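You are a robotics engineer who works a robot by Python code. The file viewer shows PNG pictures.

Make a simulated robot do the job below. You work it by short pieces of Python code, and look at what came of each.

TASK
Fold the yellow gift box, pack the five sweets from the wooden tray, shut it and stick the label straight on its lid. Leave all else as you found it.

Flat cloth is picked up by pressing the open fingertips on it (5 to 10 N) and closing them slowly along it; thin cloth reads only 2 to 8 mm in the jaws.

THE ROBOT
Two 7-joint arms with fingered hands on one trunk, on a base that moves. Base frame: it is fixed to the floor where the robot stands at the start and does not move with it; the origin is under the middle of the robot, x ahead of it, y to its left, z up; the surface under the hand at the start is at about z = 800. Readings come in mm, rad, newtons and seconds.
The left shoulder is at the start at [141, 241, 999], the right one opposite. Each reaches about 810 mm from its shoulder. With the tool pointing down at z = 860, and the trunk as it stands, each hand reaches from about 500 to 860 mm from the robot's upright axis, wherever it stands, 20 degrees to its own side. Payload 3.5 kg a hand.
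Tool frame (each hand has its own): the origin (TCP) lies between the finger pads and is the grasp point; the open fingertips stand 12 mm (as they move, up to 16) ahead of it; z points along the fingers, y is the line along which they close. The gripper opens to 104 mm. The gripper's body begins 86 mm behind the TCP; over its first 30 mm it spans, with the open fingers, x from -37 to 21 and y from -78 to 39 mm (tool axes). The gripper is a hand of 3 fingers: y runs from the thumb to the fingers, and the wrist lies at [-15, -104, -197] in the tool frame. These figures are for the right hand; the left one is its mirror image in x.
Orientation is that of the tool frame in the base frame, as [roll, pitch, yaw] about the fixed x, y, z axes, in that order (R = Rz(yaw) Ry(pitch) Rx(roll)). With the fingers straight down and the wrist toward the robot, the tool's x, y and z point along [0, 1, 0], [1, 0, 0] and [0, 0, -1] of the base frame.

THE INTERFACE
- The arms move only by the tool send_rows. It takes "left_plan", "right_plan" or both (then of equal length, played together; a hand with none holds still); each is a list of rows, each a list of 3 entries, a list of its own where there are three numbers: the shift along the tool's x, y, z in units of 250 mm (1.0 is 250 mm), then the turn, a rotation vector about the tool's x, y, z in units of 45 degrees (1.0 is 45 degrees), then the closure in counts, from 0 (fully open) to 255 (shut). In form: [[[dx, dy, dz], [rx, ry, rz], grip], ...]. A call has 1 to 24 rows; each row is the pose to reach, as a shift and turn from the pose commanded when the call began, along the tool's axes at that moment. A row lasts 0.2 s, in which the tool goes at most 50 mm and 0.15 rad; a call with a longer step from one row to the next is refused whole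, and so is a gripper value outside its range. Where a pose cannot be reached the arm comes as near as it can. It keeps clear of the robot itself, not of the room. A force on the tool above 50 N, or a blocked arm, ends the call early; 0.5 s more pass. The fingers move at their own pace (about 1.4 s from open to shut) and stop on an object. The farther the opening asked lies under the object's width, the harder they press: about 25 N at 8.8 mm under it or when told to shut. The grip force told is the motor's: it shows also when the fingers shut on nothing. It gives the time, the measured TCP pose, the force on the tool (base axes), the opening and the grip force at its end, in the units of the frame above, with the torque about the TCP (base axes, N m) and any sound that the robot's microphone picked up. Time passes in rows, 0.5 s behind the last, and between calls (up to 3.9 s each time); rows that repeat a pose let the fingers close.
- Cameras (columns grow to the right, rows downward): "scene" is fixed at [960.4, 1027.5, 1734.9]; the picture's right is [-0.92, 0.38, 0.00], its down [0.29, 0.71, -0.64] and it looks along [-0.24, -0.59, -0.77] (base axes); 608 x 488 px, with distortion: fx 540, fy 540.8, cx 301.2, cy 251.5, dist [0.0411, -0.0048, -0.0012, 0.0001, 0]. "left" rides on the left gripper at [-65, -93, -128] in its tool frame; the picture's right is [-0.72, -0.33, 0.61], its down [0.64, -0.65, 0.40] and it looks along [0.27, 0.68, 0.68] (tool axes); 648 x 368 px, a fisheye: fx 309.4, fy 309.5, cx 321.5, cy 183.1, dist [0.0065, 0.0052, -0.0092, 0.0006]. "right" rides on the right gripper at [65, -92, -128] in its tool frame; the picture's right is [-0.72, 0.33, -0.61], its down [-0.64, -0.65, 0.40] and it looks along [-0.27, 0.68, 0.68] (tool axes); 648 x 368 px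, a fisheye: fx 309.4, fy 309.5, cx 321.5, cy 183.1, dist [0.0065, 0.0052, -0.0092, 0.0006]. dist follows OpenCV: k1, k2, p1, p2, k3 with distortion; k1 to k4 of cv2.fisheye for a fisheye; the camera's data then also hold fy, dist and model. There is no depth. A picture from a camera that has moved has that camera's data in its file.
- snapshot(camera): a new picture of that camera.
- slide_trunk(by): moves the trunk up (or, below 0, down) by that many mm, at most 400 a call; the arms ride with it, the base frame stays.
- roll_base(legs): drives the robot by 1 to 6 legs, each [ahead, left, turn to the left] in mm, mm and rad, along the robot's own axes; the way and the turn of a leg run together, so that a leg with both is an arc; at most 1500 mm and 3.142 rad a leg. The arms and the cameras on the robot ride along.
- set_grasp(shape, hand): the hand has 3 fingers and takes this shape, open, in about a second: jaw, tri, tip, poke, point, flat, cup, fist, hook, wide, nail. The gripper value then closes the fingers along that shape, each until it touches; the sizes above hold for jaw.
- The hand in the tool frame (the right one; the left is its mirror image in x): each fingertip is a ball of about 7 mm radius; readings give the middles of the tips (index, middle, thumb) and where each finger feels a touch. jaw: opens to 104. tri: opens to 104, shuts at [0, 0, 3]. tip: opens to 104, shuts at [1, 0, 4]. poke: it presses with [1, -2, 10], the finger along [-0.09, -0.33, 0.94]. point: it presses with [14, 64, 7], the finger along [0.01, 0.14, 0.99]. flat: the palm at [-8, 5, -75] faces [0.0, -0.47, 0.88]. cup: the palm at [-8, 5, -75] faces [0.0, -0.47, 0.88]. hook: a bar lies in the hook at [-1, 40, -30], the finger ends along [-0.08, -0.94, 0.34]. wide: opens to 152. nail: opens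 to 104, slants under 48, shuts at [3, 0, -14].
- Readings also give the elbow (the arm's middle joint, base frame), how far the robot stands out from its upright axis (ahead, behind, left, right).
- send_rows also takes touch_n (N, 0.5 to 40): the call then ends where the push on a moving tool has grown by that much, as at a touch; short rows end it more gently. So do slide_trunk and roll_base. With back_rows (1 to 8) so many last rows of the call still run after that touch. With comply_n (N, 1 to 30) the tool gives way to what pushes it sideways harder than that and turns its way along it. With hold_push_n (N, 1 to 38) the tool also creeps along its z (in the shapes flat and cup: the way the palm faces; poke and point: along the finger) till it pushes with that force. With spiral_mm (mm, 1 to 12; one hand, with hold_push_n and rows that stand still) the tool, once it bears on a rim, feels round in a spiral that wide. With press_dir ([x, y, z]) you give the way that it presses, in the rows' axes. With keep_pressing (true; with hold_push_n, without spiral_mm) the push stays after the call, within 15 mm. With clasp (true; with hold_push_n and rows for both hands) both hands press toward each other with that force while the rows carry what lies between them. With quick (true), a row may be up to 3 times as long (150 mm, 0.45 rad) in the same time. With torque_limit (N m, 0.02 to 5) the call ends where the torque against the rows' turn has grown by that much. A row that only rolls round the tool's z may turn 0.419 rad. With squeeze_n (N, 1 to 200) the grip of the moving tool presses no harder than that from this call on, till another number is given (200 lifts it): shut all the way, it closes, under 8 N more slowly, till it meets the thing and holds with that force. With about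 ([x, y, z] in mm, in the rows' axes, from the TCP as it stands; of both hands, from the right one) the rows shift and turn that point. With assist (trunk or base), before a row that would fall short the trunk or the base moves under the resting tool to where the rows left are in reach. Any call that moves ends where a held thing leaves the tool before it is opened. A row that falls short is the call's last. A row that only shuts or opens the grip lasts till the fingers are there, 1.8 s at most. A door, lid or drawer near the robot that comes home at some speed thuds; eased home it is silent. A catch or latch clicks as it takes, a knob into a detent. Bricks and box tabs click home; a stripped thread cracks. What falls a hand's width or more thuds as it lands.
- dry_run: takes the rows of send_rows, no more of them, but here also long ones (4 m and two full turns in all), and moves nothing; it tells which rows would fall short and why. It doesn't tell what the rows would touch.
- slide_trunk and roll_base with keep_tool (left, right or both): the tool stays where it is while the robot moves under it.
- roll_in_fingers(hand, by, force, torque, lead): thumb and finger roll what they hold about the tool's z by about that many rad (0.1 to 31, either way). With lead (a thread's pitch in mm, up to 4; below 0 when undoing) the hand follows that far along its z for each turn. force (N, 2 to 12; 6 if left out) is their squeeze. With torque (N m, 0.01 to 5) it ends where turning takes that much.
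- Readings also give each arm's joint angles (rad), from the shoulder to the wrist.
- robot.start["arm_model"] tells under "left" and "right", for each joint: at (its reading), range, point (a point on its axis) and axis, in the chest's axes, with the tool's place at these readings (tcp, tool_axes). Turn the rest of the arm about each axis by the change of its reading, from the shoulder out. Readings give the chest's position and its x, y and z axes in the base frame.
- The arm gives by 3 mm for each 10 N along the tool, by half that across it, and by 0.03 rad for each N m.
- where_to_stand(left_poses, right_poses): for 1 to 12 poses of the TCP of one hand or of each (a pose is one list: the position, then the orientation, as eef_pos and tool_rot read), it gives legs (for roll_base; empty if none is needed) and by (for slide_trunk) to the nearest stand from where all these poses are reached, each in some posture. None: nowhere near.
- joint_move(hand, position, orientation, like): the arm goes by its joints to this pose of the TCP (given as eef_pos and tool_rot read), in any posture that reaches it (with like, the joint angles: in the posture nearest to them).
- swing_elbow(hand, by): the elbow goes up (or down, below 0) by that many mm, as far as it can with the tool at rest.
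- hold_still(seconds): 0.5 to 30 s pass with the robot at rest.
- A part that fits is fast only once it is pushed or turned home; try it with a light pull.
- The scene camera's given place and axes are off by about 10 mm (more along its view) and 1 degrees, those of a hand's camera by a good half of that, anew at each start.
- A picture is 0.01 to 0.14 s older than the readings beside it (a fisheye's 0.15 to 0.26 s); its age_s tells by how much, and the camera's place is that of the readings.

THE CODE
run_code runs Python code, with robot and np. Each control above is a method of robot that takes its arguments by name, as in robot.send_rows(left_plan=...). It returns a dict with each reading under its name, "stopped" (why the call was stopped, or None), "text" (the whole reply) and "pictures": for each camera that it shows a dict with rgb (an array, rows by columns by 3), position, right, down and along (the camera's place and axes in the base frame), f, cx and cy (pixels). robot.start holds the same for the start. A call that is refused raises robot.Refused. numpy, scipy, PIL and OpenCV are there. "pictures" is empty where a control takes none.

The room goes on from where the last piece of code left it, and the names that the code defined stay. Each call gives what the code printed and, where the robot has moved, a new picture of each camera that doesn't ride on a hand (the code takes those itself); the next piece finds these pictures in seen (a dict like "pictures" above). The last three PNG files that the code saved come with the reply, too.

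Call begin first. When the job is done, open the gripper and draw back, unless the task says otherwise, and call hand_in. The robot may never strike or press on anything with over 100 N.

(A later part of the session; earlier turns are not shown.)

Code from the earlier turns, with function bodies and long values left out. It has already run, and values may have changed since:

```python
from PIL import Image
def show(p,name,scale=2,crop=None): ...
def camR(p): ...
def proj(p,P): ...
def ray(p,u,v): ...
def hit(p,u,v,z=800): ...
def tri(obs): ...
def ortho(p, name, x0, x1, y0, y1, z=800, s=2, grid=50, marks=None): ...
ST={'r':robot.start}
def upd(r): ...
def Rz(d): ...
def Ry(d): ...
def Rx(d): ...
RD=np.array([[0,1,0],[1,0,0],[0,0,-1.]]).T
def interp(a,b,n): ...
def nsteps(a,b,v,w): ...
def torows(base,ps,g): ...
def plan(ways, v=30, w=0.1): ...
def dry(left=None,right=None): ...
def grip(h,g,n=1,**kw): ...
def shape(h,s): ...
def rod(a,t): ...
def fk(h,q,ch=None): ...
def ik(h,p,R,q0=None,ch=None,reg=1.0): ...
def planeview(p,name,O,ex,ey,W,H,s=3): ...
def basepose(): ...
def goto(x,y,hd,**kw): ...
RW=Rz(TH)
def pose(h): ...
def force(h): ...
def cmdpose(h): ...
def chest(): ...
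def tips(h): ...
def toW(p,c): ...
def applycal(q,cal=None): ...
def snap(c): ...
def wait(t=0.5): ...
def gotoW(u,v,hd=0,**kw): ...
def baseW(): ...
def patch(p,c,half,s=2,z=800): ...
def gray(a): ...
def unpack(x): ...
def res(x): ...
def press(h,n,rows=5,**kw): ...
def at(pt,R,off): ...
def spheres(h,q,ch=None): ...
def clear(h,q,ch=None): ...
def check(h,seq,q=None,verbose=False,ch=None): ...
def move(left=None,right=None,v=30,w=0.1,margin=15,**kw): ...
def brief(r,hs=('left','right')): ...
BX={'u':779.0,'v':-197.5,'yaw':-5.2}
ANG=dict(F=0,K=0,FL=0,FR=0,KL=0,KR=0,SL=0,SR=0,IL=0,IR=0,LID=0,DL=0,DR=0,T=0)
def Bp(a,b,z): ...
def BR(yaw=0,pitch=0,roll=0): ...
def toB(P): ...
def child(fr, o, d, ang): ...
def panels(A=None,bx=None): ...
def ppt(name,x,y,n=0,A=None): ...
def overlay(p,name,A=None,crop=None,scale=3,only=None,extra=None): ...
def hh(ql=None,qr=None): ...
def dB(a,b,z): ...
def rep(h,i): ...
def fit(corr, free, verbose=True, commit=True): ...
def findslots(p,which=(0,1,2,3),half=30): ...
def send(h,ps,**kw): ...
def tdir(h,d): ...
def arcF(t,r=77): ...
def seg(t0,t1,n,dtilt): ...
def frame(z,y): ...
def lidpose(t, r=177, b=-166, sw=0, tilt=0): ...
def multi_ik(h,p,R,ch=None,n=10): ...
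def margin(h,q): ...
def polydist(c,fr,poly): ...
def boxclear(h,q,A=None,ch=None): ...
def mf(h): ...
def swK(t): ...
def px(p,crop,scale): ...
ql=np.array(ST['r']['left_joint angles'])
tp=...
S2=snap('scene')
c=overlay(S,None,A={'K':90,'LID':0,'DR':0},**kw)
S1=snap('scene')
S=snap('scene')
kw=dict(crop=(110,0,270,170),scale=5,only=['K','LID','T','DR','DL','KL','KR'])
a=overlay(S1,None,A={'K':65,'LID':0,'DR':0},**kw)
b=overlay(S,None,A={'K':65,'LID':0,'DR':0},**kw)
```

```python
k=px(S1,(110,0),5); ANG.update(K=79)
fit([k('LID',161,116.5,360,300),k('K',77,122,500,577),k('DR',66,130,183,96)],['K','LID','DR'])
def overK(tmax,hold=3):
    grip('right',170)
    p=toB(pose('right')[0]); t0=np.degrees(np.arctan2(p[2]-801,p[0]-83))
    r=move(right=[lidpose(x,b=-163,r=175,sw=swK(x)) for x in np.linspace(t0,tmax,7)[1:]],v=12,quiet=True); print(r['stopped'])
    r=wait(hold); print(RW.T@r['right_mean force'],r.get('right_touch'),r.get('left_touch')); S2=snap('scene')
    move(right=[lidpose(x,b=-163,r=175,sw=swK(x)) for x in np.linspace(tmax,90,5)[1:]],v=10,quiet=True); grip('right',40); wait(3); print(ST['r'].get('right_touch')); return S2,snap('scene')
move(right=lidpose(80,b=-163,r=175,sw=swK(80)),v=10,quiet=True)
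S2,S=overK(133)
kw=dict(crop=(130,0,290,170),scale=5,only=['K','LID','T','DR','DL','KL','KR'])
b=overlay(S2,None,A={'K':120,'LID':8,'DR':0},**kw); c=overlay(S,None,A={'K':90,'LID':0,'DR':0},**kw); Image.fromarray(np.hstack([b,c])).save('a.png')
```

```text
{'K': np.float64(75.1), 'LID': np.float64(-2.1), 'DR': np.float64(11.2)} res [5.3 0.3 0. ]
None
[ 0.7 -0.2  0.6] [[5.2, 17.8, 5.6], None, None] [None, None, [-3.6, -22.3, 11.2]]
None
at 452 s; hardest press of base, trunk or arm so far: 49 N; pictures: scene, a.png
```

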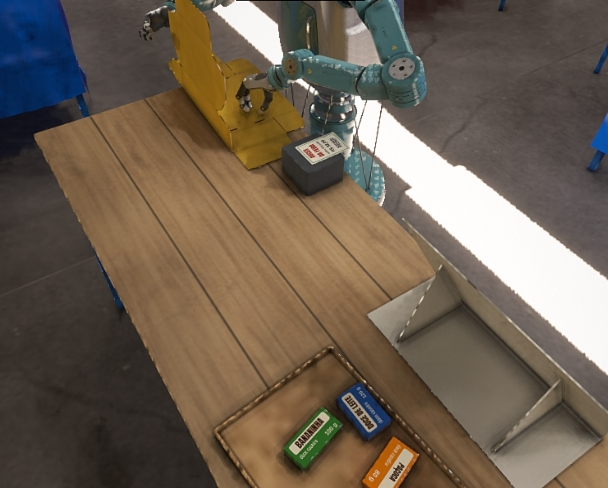

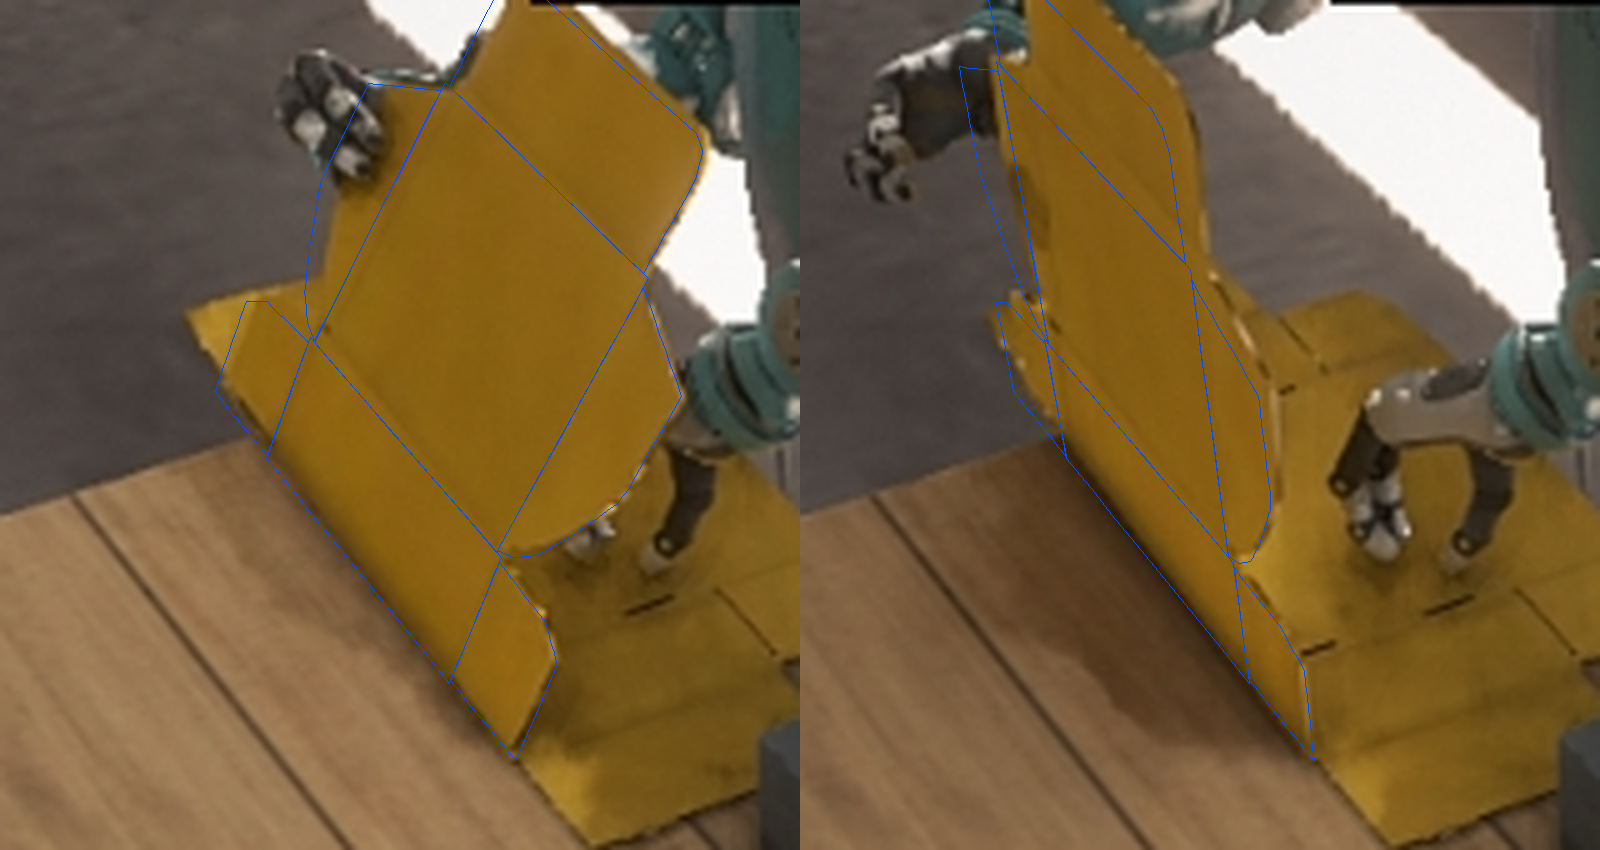

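```python
ANG.update(K=91,LID=1,DR=8)
p,R=cmdpose('right'); move(right=[(p-R[:,2]*70,R),(np.array([660,-700,990.]),Rz(30)@Ry(-10)@RD)],v=25,quiet=True)
p,R=cmdpose('left'); move(left=[(p+[0,0,40],R),(p+[20,40,140],BR(-40))],quiet=True)
gotoW(-20,-430); print(baseW())
shape('right','nail'); grip('right',115)
wait(); S=snap('scene'); A=snap('left'); fit(findslots(S,(0,1))+findslots(A,(1,3)),['u','v','yaw'])
Rl=BR(-60)
move(left=[(Bp(-30,90,930),Rl),(Bp(15,65,880),Rl),(Bp(15,65,828),Rl)],quiet=True)
r=move(left=(Bp(15,65,800),Rl),v=3,touch_n=3,quiet=True); r=press('left',25,8,keep_pressing=True); brief(r,['left'])
ql=np.array(ST['r']['left_joint angles']); print([boxclear('left',ql,{'F':k_}) for k_ in (0,90,125)])
th=np.array(ST['r']['right_fingertips'][2]); print(ST['r']['right_fingertips'])
def thumbF(t,r=66,b=-55,tilt=22,n=-9):
    t_=np.radians(t); P=np.array([-83,0,801.])+r*np.array([-np.cos(t_),0,np.sin(t_)])+n*np.array([np.sin(t_),0,np.cos(t_)])
    return at(Bp(P[0],b,P[2]),BR(10,tilt),th)
def tiltF(t): return np.interp(t,[0,40,90,125],[24,24,15,8])
seq=plan({'right':[at(Bp(-190,-55,880),BR(10,24),th),at(Bp(-180,-55,789),BR(10,24),th),thumbF(0,tilt=24,n=-12)]})['right']
w,e,q=check('right',seq,verbose=True)
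for t in range(0,130,20):
    P,R=thumbF(t,tilt=tiltF(t)); q,e1,_=ik('right',P,R,q); idx=P+R@ST['r']['right_fingertips'][0]; mid=P+R@ST['r']['right_fingertips'][1]
    fr,poly=panels({'F':t})['F']; print(t,round(e1),boxclear('right',q,{'F':t}),hh(qr=q),round(polydist(idx,fr,poly)),round(polydist(mid,fr,poly)),toB(idx))
```

```text
[53.6, -423.3, 0.184] None
[ -22.2 -426.1    0.3]
{'u': np.float64(584.2), 'v': np.float64(-406.9), 'yaw': np.float64(-1.8)} res [0.4 0.2 0.2]
t=469.4 stopped=None
 l p=[ 602.  -344.1  815.1] z=[0.0, 0.0, -1.0] y=[0.47, -0.88, -0.0] F=[-3.8  2.9 24.4] gap=24.0 gf=0.1 elb=[ 342.  -80. 1004.]
  left_mean force: [-2.99, 2.51, 20.05]
  left_still pressing with: 25
  left_touch: [[-10.1, 19.7, 11.5], None, [-3.2, -24.1, 11.6]]
[(39, 'palm/LID'), (39, 'palm/LID'), (31, 'palm/F')]
[[-0.9, 35.8, -6.8], [-8.5, -4.0, -46.8], [-0.1, -37.3, -8.2]]
right clear 60 palm/table err 0.0 q [0.9, 0.43, -1.33, 2.14, -0.24, -1.52, 1.26] elbow [ 263.2 -765.4  886.7]
0 0 (47, 'palm/F') (np.float64(137.7000878073761), 'cam/palm') 19 40 [-82.5 -44.1 820.5]
20 0 (44, 'palm/F') (np.float64(131.52193651486763), 'cam/palm') 40 42 [-81.6 -44.1 843.6]
40 0 (43, 'palm/F') (np.float64(124.90818452958356), 'cam/palm') 56 39 [-72.9 -44.1 865. ]
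60 0 (44, 'palm/F') (np.float64(115.9747212539371), 'cam/palm') 62 38 [-55.7 -43.8 877.8]
80 0 (46, 'palm/F') (np.float64(109.70232691251263), 'cam/palm') 63 37 [-33.9 -43.6 884.2]
100 0 (49, 'palm/F') (np.float64(96.36906679239371), 'palm/palm') 60 39 [ -9.8 -43.4 882.6]
120 0 (53, 'palm/F') (np.float64(80.59643788504675), 'palm/palm') 58 41 [ 13.7 -43.2 872.7]
at 469 s; hardest press of base, trunk or arm so far: 49 N; pictures: scene
```

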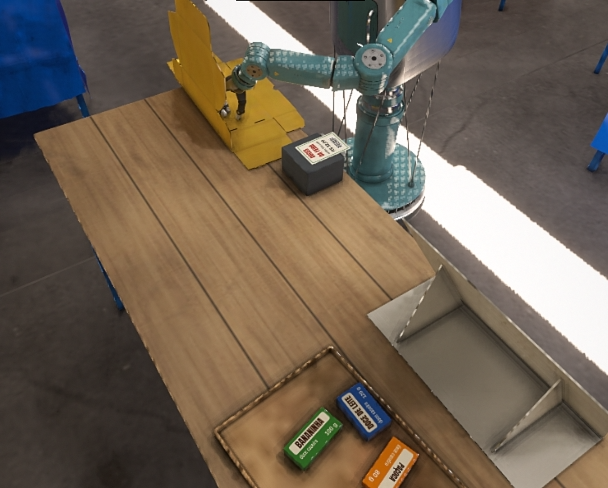

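```python
move(right=[at(Bp(-190,-55,880),BR(10,24),th),at(Bp(-180,-55,787),BR(10,24),th)],v=25,quiet=True)
wait(); B=snap('right'); overlay(B,'right.png',scale=2.2,only=['F','floor','K'])
r=move(right=thumbF(0,r=63,tilt=24,n=-14),v=5,touch_n=3,quiet=True); print(r['stopped']); rep('right',2)
tp=0
for t in (8,16,25,40,60):
    r=move(right=[thumbF(x,r=63,tilt=tiltF(x)) for x in np.linspace(tp,t,3)[1:]],v=5,quiet=True); tp=t
    F=mf('right')@Rz(BX['yaw']); n=Ry(t)@[0,0,1]; print(t,'perp %.2f'%(F@n),r['stopped']); rep('right',2)
S=snap('scene'); overlay(S,'a.png',crop=(160,20,330,180),scale=6,A={'F':60},only=['F','FL','FR','floor'])
```

```text
None
tip [-145.5  -55.4  784.6] F [-1.6 -0.3  1.3] touch2 [-158.8  -62.9  799.9]
8 perp -2.38 None
tip [-144.5  -54.2  801.4] F [-2.3 -1.4 -0.7] touch2 [-157.7  -61.8  811. ]
16 perp -3.80 None
tip [-144.1  -53.4  809.1] F [ 0.   0.8 -3.4] touch2 [-150.5  -55.9  816.7]
25 perp -3.70 None
tip [-143.5  -56.2  817.5] F [-0.   1.2 -4.1] touch2 [-144.6  -56.2  824.1]
40 perp -5.14 None
tip [-134.5  -55.   833.8] F [-1.   1.2 -4.9] touch2 [-132.7  -55.8  839. ]
60 perp -4.23 None
tip [-123.7  -55.7  851. ] F [-2.3  0.9 -4.5] touch2 [-118.7  -56.   853.2]
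at 484 s; hardest press of base, trunk or arm so far: 49 N; pictures: scene, right.png, a.png
```

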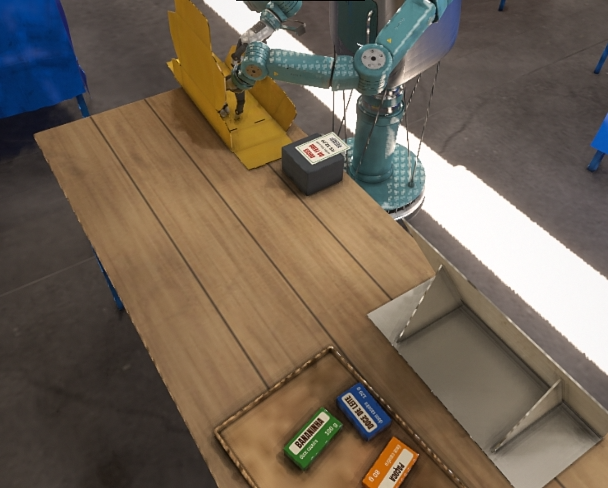

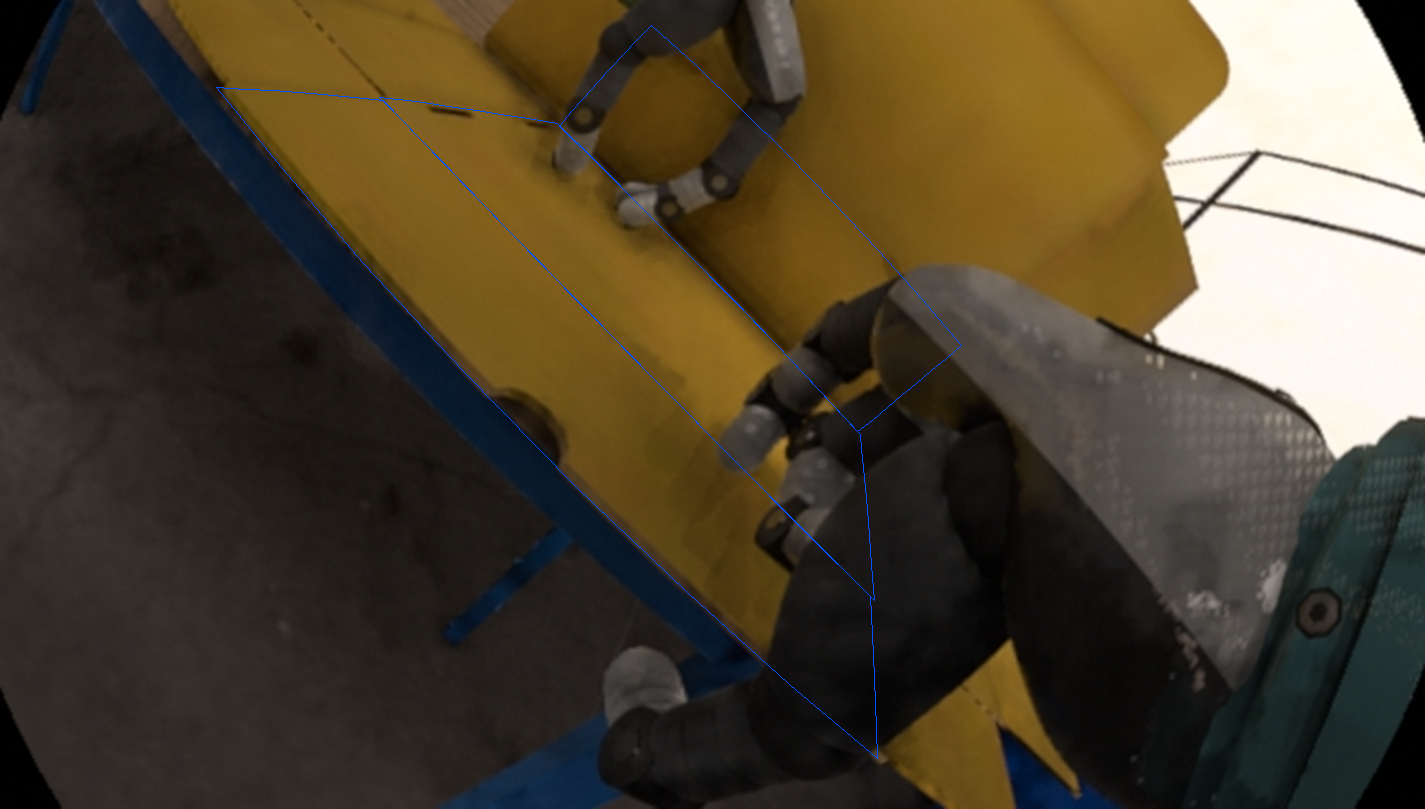

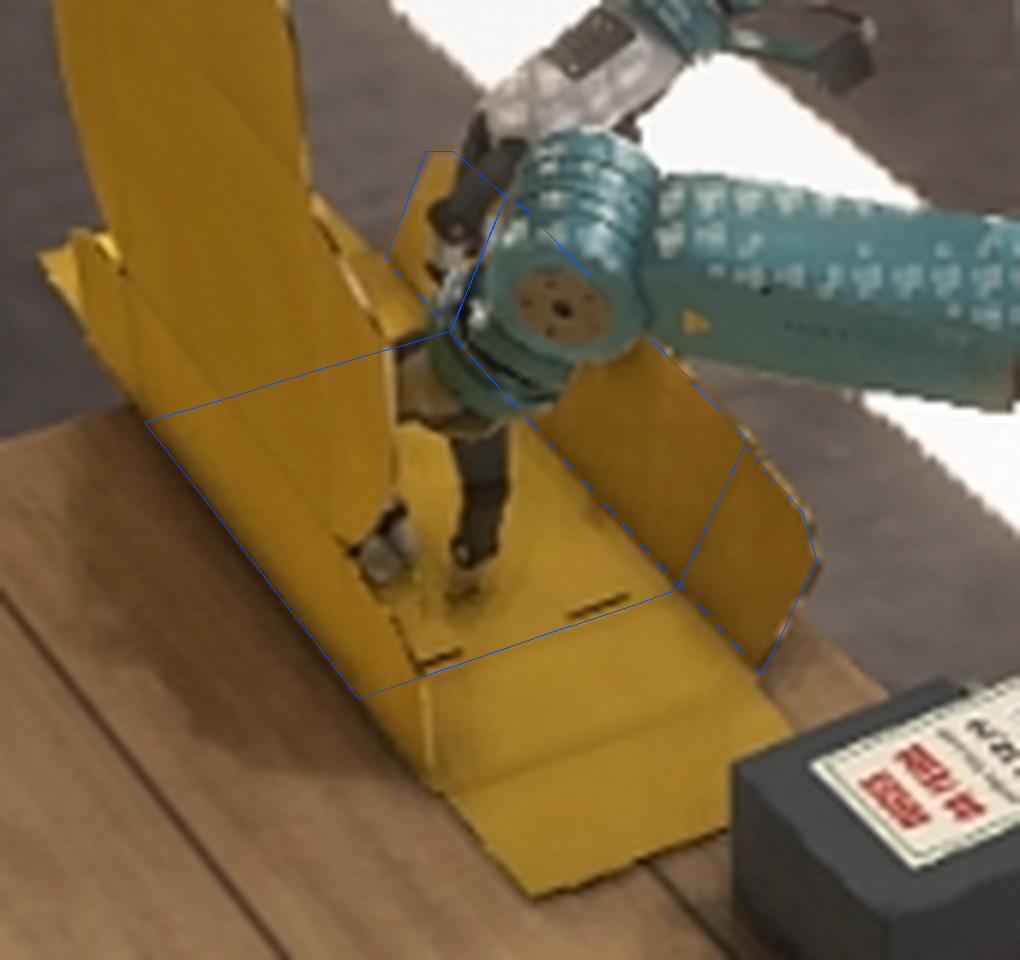

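```python
def overF(t0,tmax,hold=3):
    r=move(right=[thumbF(x,r=63,tilt=tiltF(x),n=-8) for x in np.linspace(t0,tmax,8)[1:]],v=6,quiet=True); print(r['stopped'])
    r=wait(hold); print(RW.T@r['right_mean force']); rep('right',2); S2=snap('scene')
    move(right=[thumbF(x,r=63,tilt=tiltF(x),n=-8) for x in np.linspace(tmax,70,5)[1:]],v=8,quiet=True); wait(3); rep('right',2); return S2,snap('scene')
S2,S=overF(60,119)
kw=dict(crop=(180,40,320,180),scale=5.5,only=['F','FL','FR','floor'])
b=overlay(S2,None,A={'F':119},**kw); c=overlay(S,None,A={'F':90},**kw); Image.fromarray(np.hstack([b,c])).save('a.png')
B=snap('right'); overlay(B,'right.png',scale=2.2,A={'F':90},only=['F','FL','FR','floor','K'])
```

```text
None
[-4.   0.6  0.6]
tip [-58.4 -53.5 861.6] F [-2.2  0.9  1.4] touch2 [-54.7 -56.  852.7]
tip [-110.9  -54.2  855.6] F [ 0.4 -0.1 -0.4]
at 496 s; hardest press of base, trunk or arm so far: 49 N; pictures: scene, a.png, right.png
```

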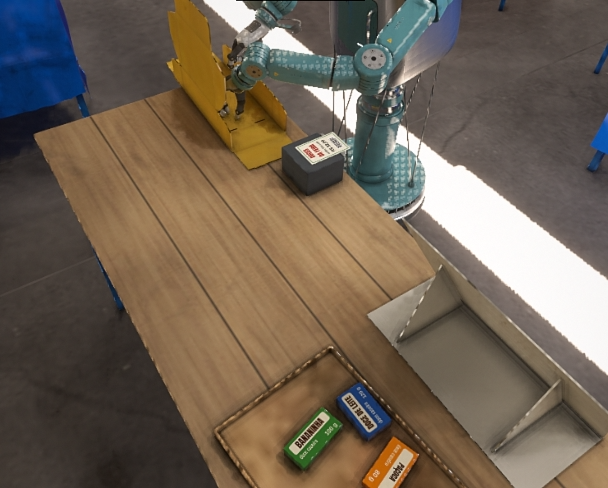

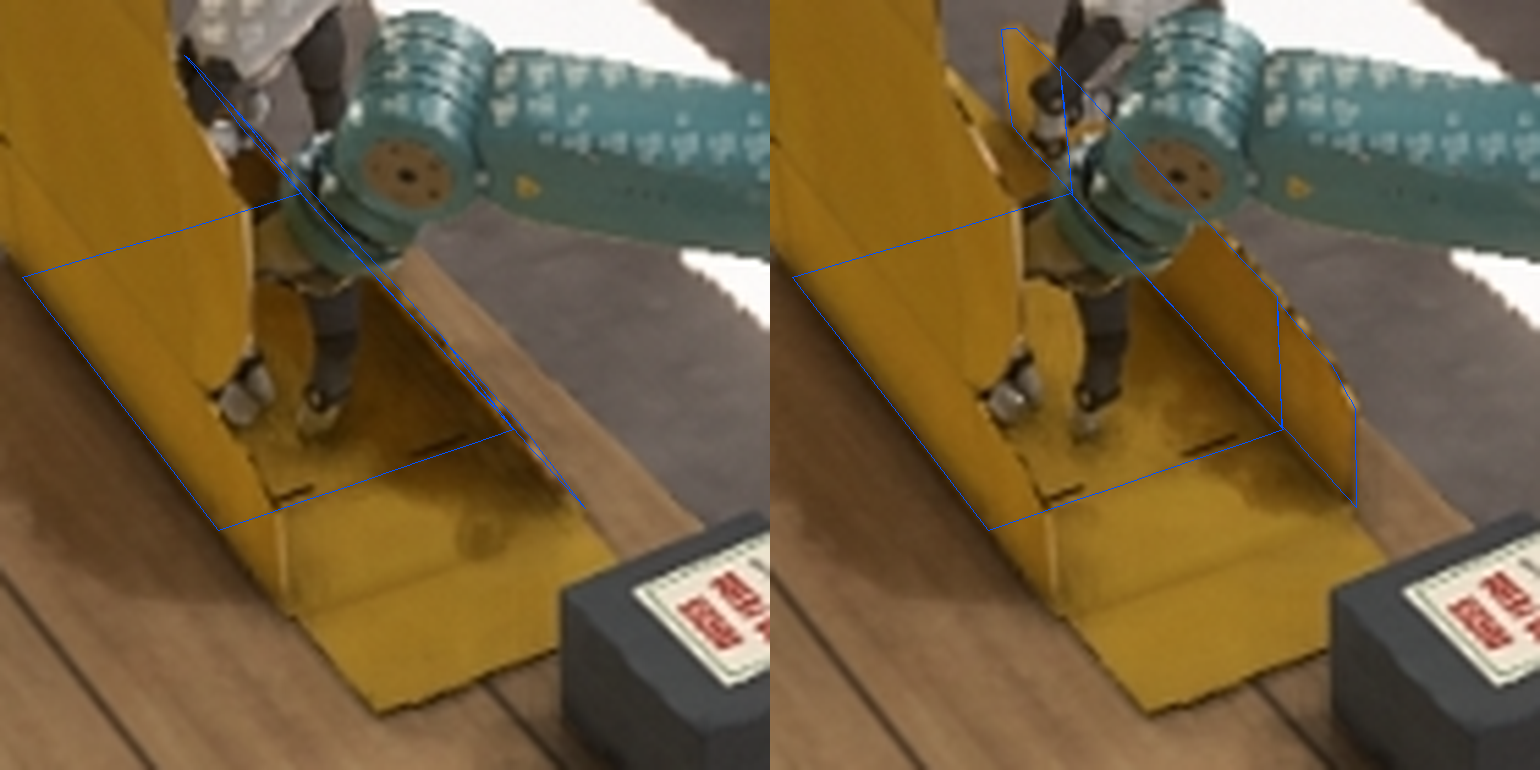

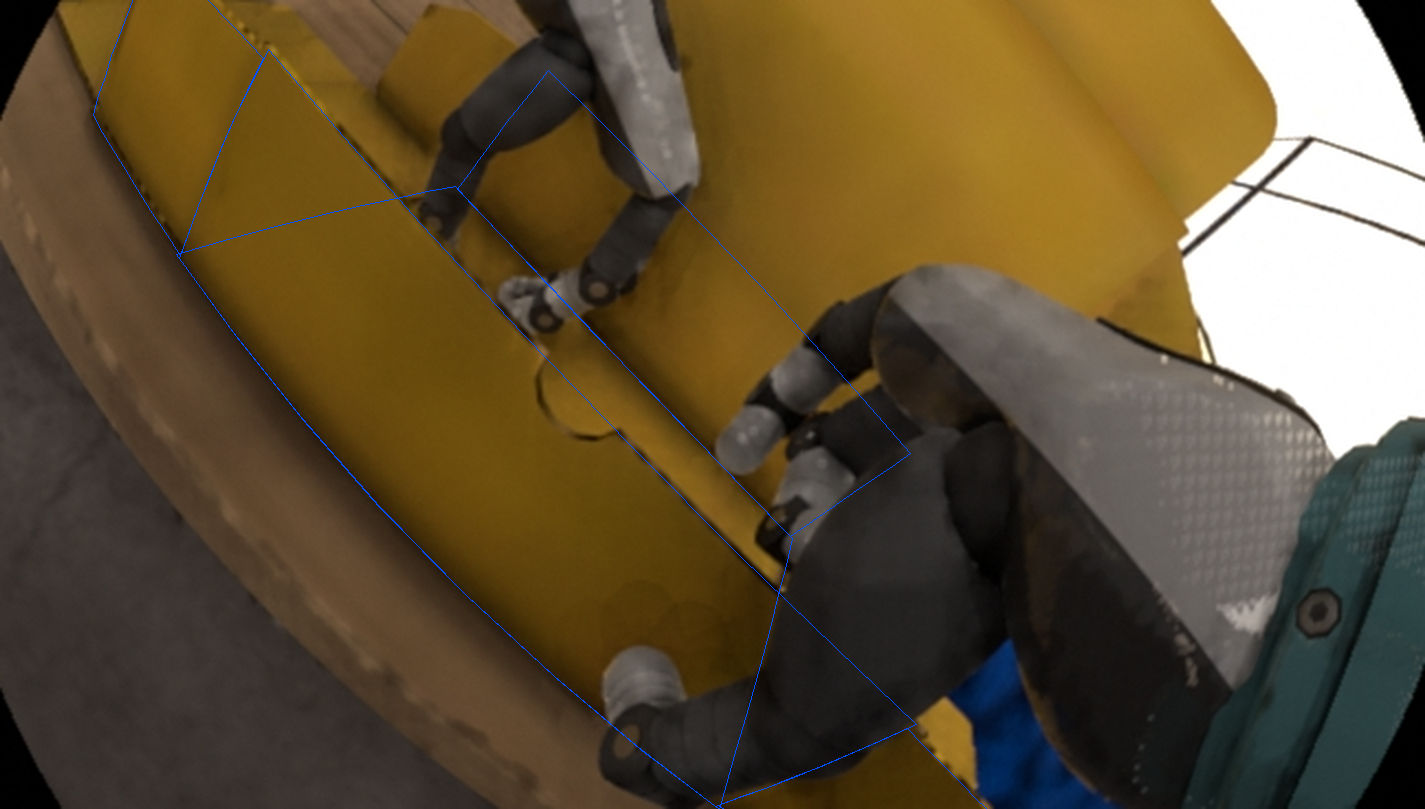

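```python
ANG.update(F=90)
p,R=cmdpose('right'); move(right=[(p+[0,0,60],R),(p+[0,-170,90],BR(10,10))],v=25,quiet=True)
shape('right','poke'); wait(); tr=np.array(ST['r']['right_fingertips'][0]); print(tr)
B=snap('right'); S=snap('scene'); fit(findslots(S,(0,1))+findslots(B,(2,),half=25),['u','v','yaw'],commit=False)
def earpt(e,phi,r=60,z=856,n=8):
    # e in FL,FR,KL,KR -> W point on the outer side
    O,X,Y,N=panels({e:phi})[e][0]; P=O+r*X-n*N; P[2]=z; return P
def earR(e,roll=40,yaw=0):
    s=1 if e[1]=='R' else -1
    return Rz(BX['yaw']+s*yaw)@Rx(s*roll)@RD
for e,yaw in(('FR',10),('KR',10),('KR',25)):
    q=None
    for phi in(-10,0,45,90,122):
        P,R=at(earpt(e,phi),earR(e,40,yaw),tr)
        if q is None: w,er,q=check('right',plan({'right':[(P,R)]})['right'])
        q,e1,_=ik('right',P,R,q); print(e,yaw,phi,round(e1),round(margin('right',q),2),boxclear('right',q,{e:phi}),hh(qr=q))
overlay(B,'right.png',scale=2.2)
```

```text
[1.8 0.7 2.3]
{'u': np.float64(583.0), 'v': np.float64(-409.1), 'yaw': np.float64(-1.1)} res [0.  0.5 0.1]
FR 10 -10 0 0.42 (53, 'palm/FR') (np.float64(276.3489446578204), 'palm/palm')
FR 10 0 0 0.46 (54, 'palm/FR') (np.float64(275.1815898958536), 'palm/palm')
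FR 10 45 0 0.64 (63, 'palm/FR') (np.float64(252.32864800854395), 'palm/palm')
FR 10 90 0 0.73 (63, 'palm/FR') (np.float64(208.98359301768335), 'palm/palm')
FR 10 122 0 0.71 (49, 'palm/F') (np.float64(177.25571549201513), 'palm/palm')
KR 10 -10 0 0.83 (38, 'palm/DR') (np.float64(259.24942034902733), 'palm/cam')
KR 10 0 0 0.86 (38, 'palm/DR') (np.float64(261.3751085786039), 'palm/cam')
KR 10 45 0 0.93 (33, 'palm/DR') (np.float64(247.54836433325124), 'palm/palm')
KR 10 90 0 0.92 (25, 'palm/DR') (np.float64(206.2447704203703), 'palm/palm')
KR 10 122 0 0.85 (17, 'palm/DR') (np.float64(173.50360693173604), 'palm/palm')
KR 25 -10 0 0.41 (45, 'palm/DR') (np.float64(271.4621041317733), 'palm/palm')
KR 25 0 0 0.6 (43, 'palm/DR') (np.float64(270.7301852739149), 'palm/palm')
KR 25 45 0 0.75 (27, 'palm/DR') (np.float64(249.65169899191426), 'palm/palm')
KR 25 90 0 0.78 (8, 'palm/DR') (np.float64(207.15121519614956), 'palm/palm')
KR 25 122 0 0.77 (-1, 'palm/DR') (np.float64(174.9085431154353), 'palm/palm')
at 500 s; hardest press of base, trunk or arm so far: 49 N; pictures: scene, right.png
```

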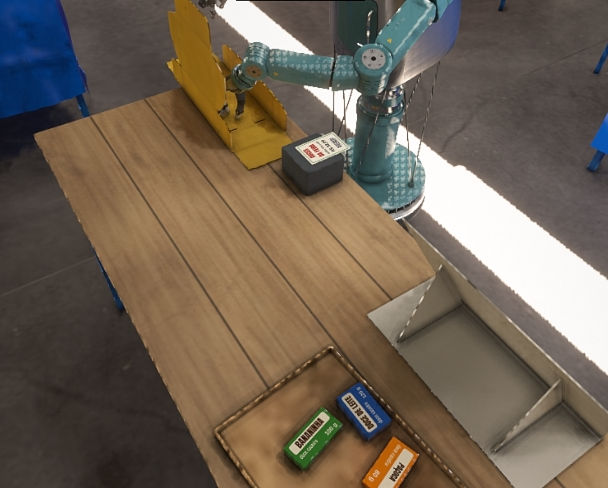

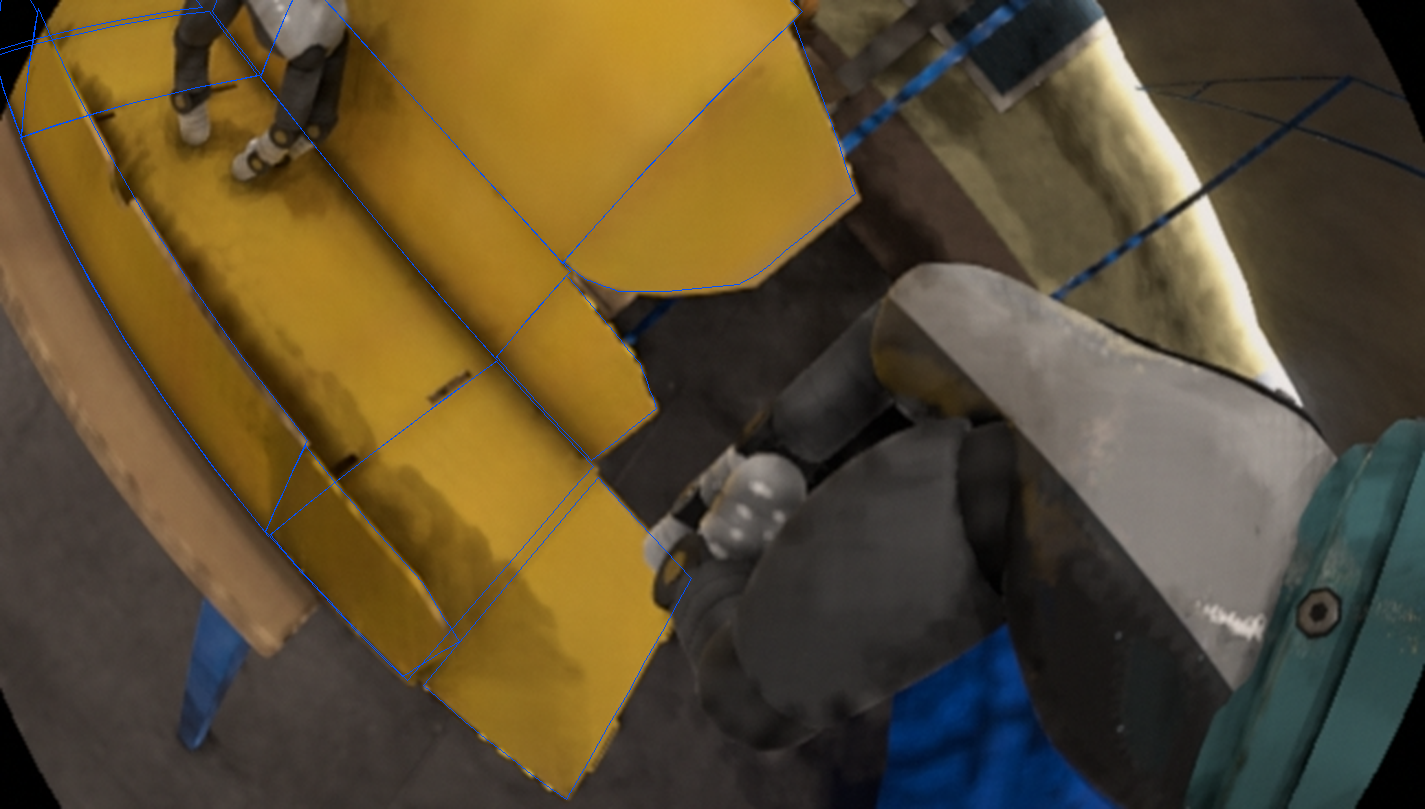

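```python
BX.update(u=583.6,v=-408,yaw=-1.5)
def ear(h,e,tip,phimax=121,yaw=10,roll=48,z=830,r=64,start=-14,hold=2.5,approach=True,phis=None):
    R=earR(e,roll,yaw); s=1 if e[1]=='R' else -1
    P0=earpt(e,start,r,z)
    if approach:
        mv=lambda t,**k: move(**{h:t},quiet=True,**k)
        mv([at(P0+dB(0,-s*45,60),R,tip),at(P0+dB(0,-s*35,5),R,tip),at(P0,R,tip)],v=20)
    tp=start
    for t in (phis or (20,50,85,phimax)):
        r_=move(**{h:[at(earpt(e,x,r,z),R,tip) for x in np.linspace(tp,t,5)[1:]]},v=6,quiet=True); tp=t; print(t,r_['stopped'],end=' '); rep(h,0)
        if r_['stopped'] or np.linalg.norm(force(h))>7: return None
    wait(hold); S2=snap(h)
    move(**{h:[at(earpt(e,x,r,z),R,tip) for x in np.linspace(phimax,65,4)[1:]]},v=8,quiet=True); wait(2); return S2,snap(h)
o=ear('right','FR',tr)
if o:
    a=overlay(o[0],None,A={'FR':121},scale=1.6,only=['F','FR','floor','KR']); b=overlay(o[1],None,A={'FR':90},scale=1.6,only=['F','FR','floor','KR']); Image.fromarray(np.vstack([a,b])).save('a.png')
```

```text
20 None tip [ -69.1 -184.3  832.9] F [-0.8 -1.  -0.3] touch0 [ -53.9 -196.5  853.8]
50 None tip [ -40.1 -168.6  828.5] F [-1.3 -0.5  0.3] touch0 [ -33.4 -163.9  829.8]
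85 None tip [ -21.9 -134.9  830.7] F [-0.7 -0.7  0. ] touch0 [ -19.2 -128.3  827.5]
121 None tip [-30.1 -96.8 832.5] F [ 1.   0.1 -0.3] touch0 [-29.  -88.4 831.6]
at 520 s; hardest press of base, trunk or arm so far: 49 N; pictures: scene, a.png
```

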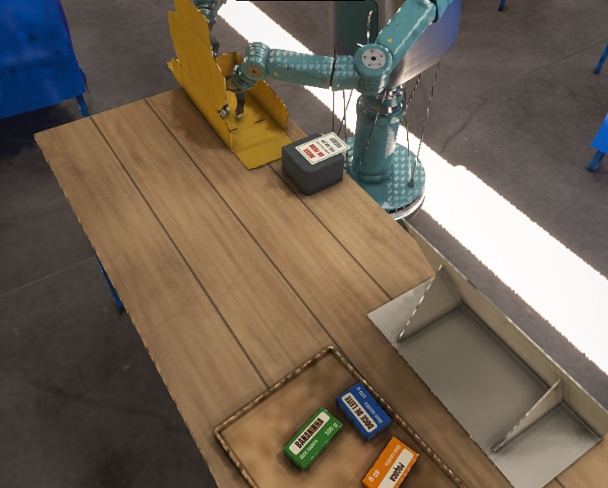

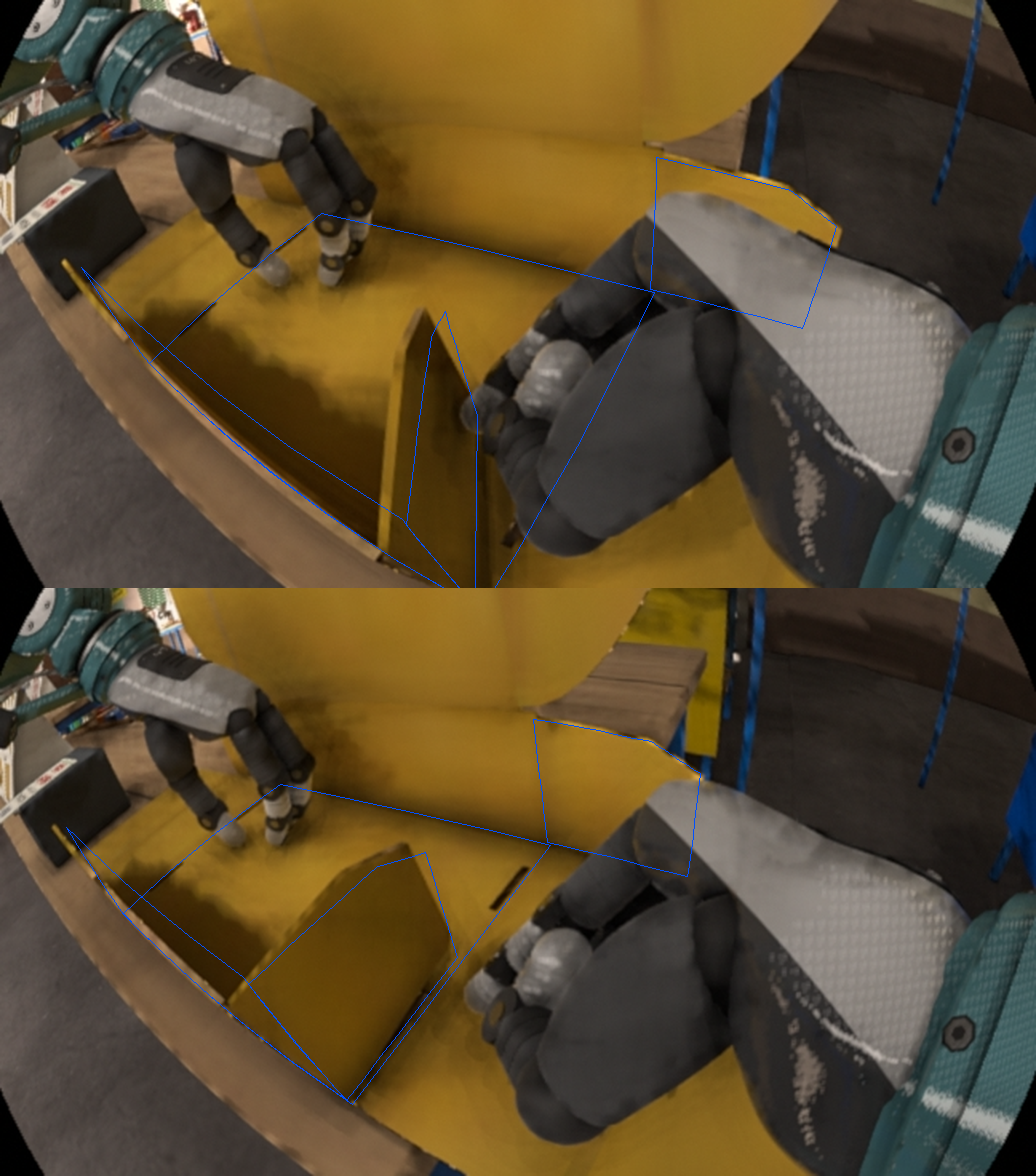

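```python
k=px(o[1],(0,-589/1.6),1.6)
ANG.update(FR=90)
fit([k('FR',78,-60,406,846),k('F',77,122,229,1001),k('FL',78,60,54,827)],['F','FR'])
R=earR('FR',48,10); p,_=cmdpose('right'); move(right=(p+dB(0,-80,20),R),quiet=True)
o=ear('right','KR',tr,phimax=119,yaw=5,roll=50)
if o:
    a=overlay(o[0],None,A={'KR':119},scale=1.6,only=['F','FR','floor','KR','K']); b=overlay(o[1],None,A={'KR':90},scale=1.6,only=['F','FR','floor','KR','K']); Image.fromarray(np.vstack([a,b])).save('a.png')
```

```text
{'F': np.float64(83.9), 'FR': np.float64(90.5)} res [0.3 2.3 4.5]
20 None tip [  70.5 -182.8  829. ] F [ 1.2  0.9 -0.4] touch0 [  64.6 -181.   828.6]
50 None tip [  36.9 -170.1  831.8] F [ 0.6 -0.5 -0.4] touch0 [  34.  -165.1  830.9]
85 None tip [  20.9 -132.8  828. ] F [-0.7 -1.   0.5] touch0 [  21.6 -124.9  825.3]
119 None tip [  13.  -100.7  835.2] F [-0.3 -1.6  0.2] touch0 [ 13.7 -92.4 832.2]
at 539 s; hardest press of base, trunk or arm so far: 49 N; pictures: scene, a.png
```

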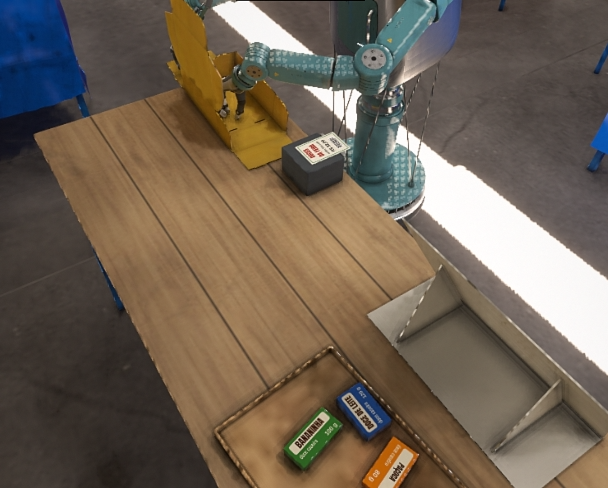

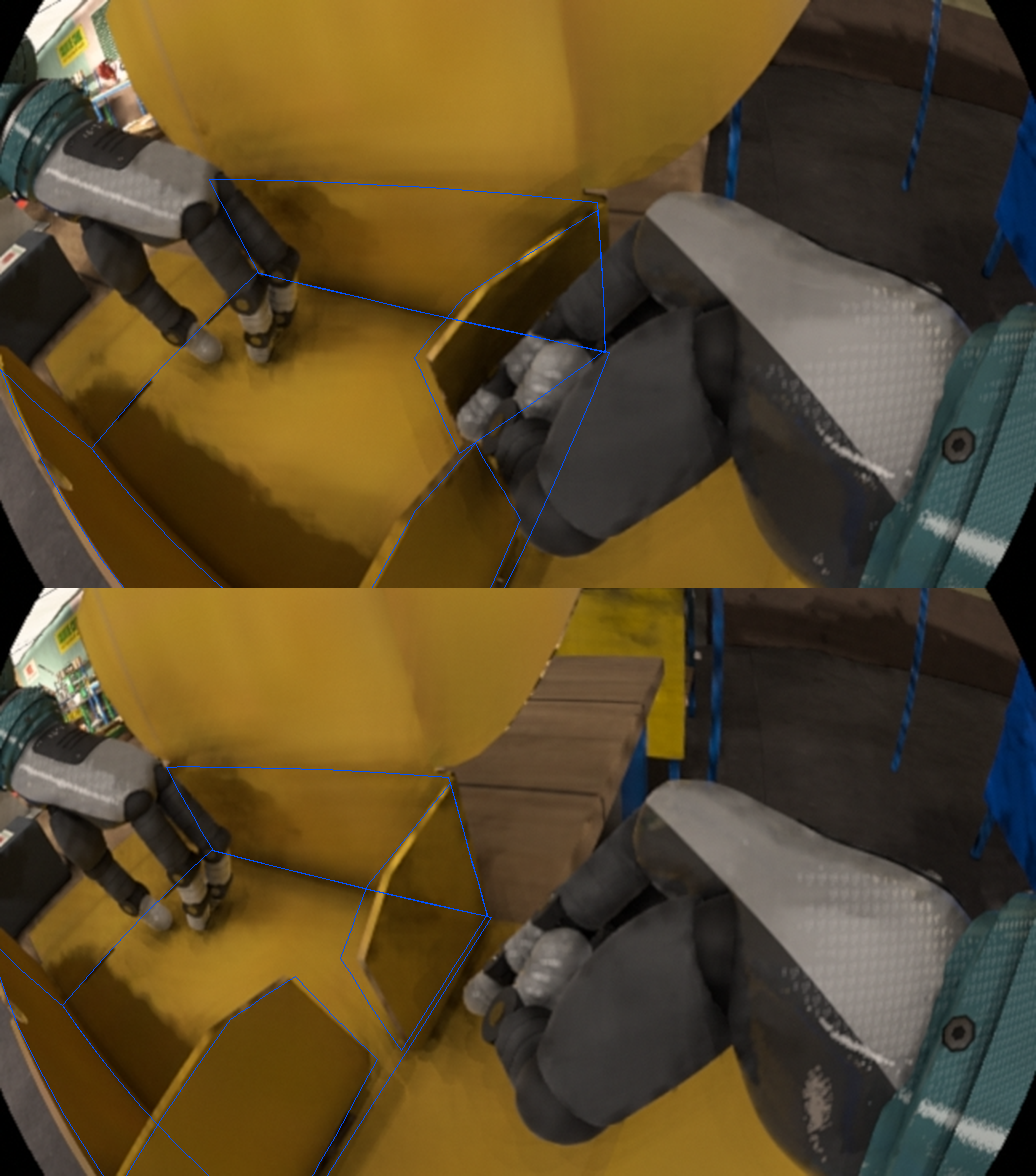

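```python
p,R=cmdpose('right'); move(right=(p+dB(-20,-70,50),R),quiet=True); wait(1)
B1=snap('right'); wait(30); B2=snap('right'); wait(30); B3=snap('right')
ANG.update(KR=85,K=89)
kw=dict(crop=(0,60,340,368),scale=2.3,only=['F','FR','floor','KR','K'])
Image.fromarray(np.hstack([overlay(B1,None,**kw),overlay(B3,None,**kw)])).save('a.png')
g=lambda p:p['rgb'].astype(np.float32).mean(-1)
show(np.clip(np.stack([g(B1),g(B2),g(B3)],-1)*1.6,0,255),'b.png',3.5,crop=(0,0,400,368))
```

```text
at 601 s; hardest press of base, trunk or arm so far: 49 N; pictures: scene, a.png, b.png
```

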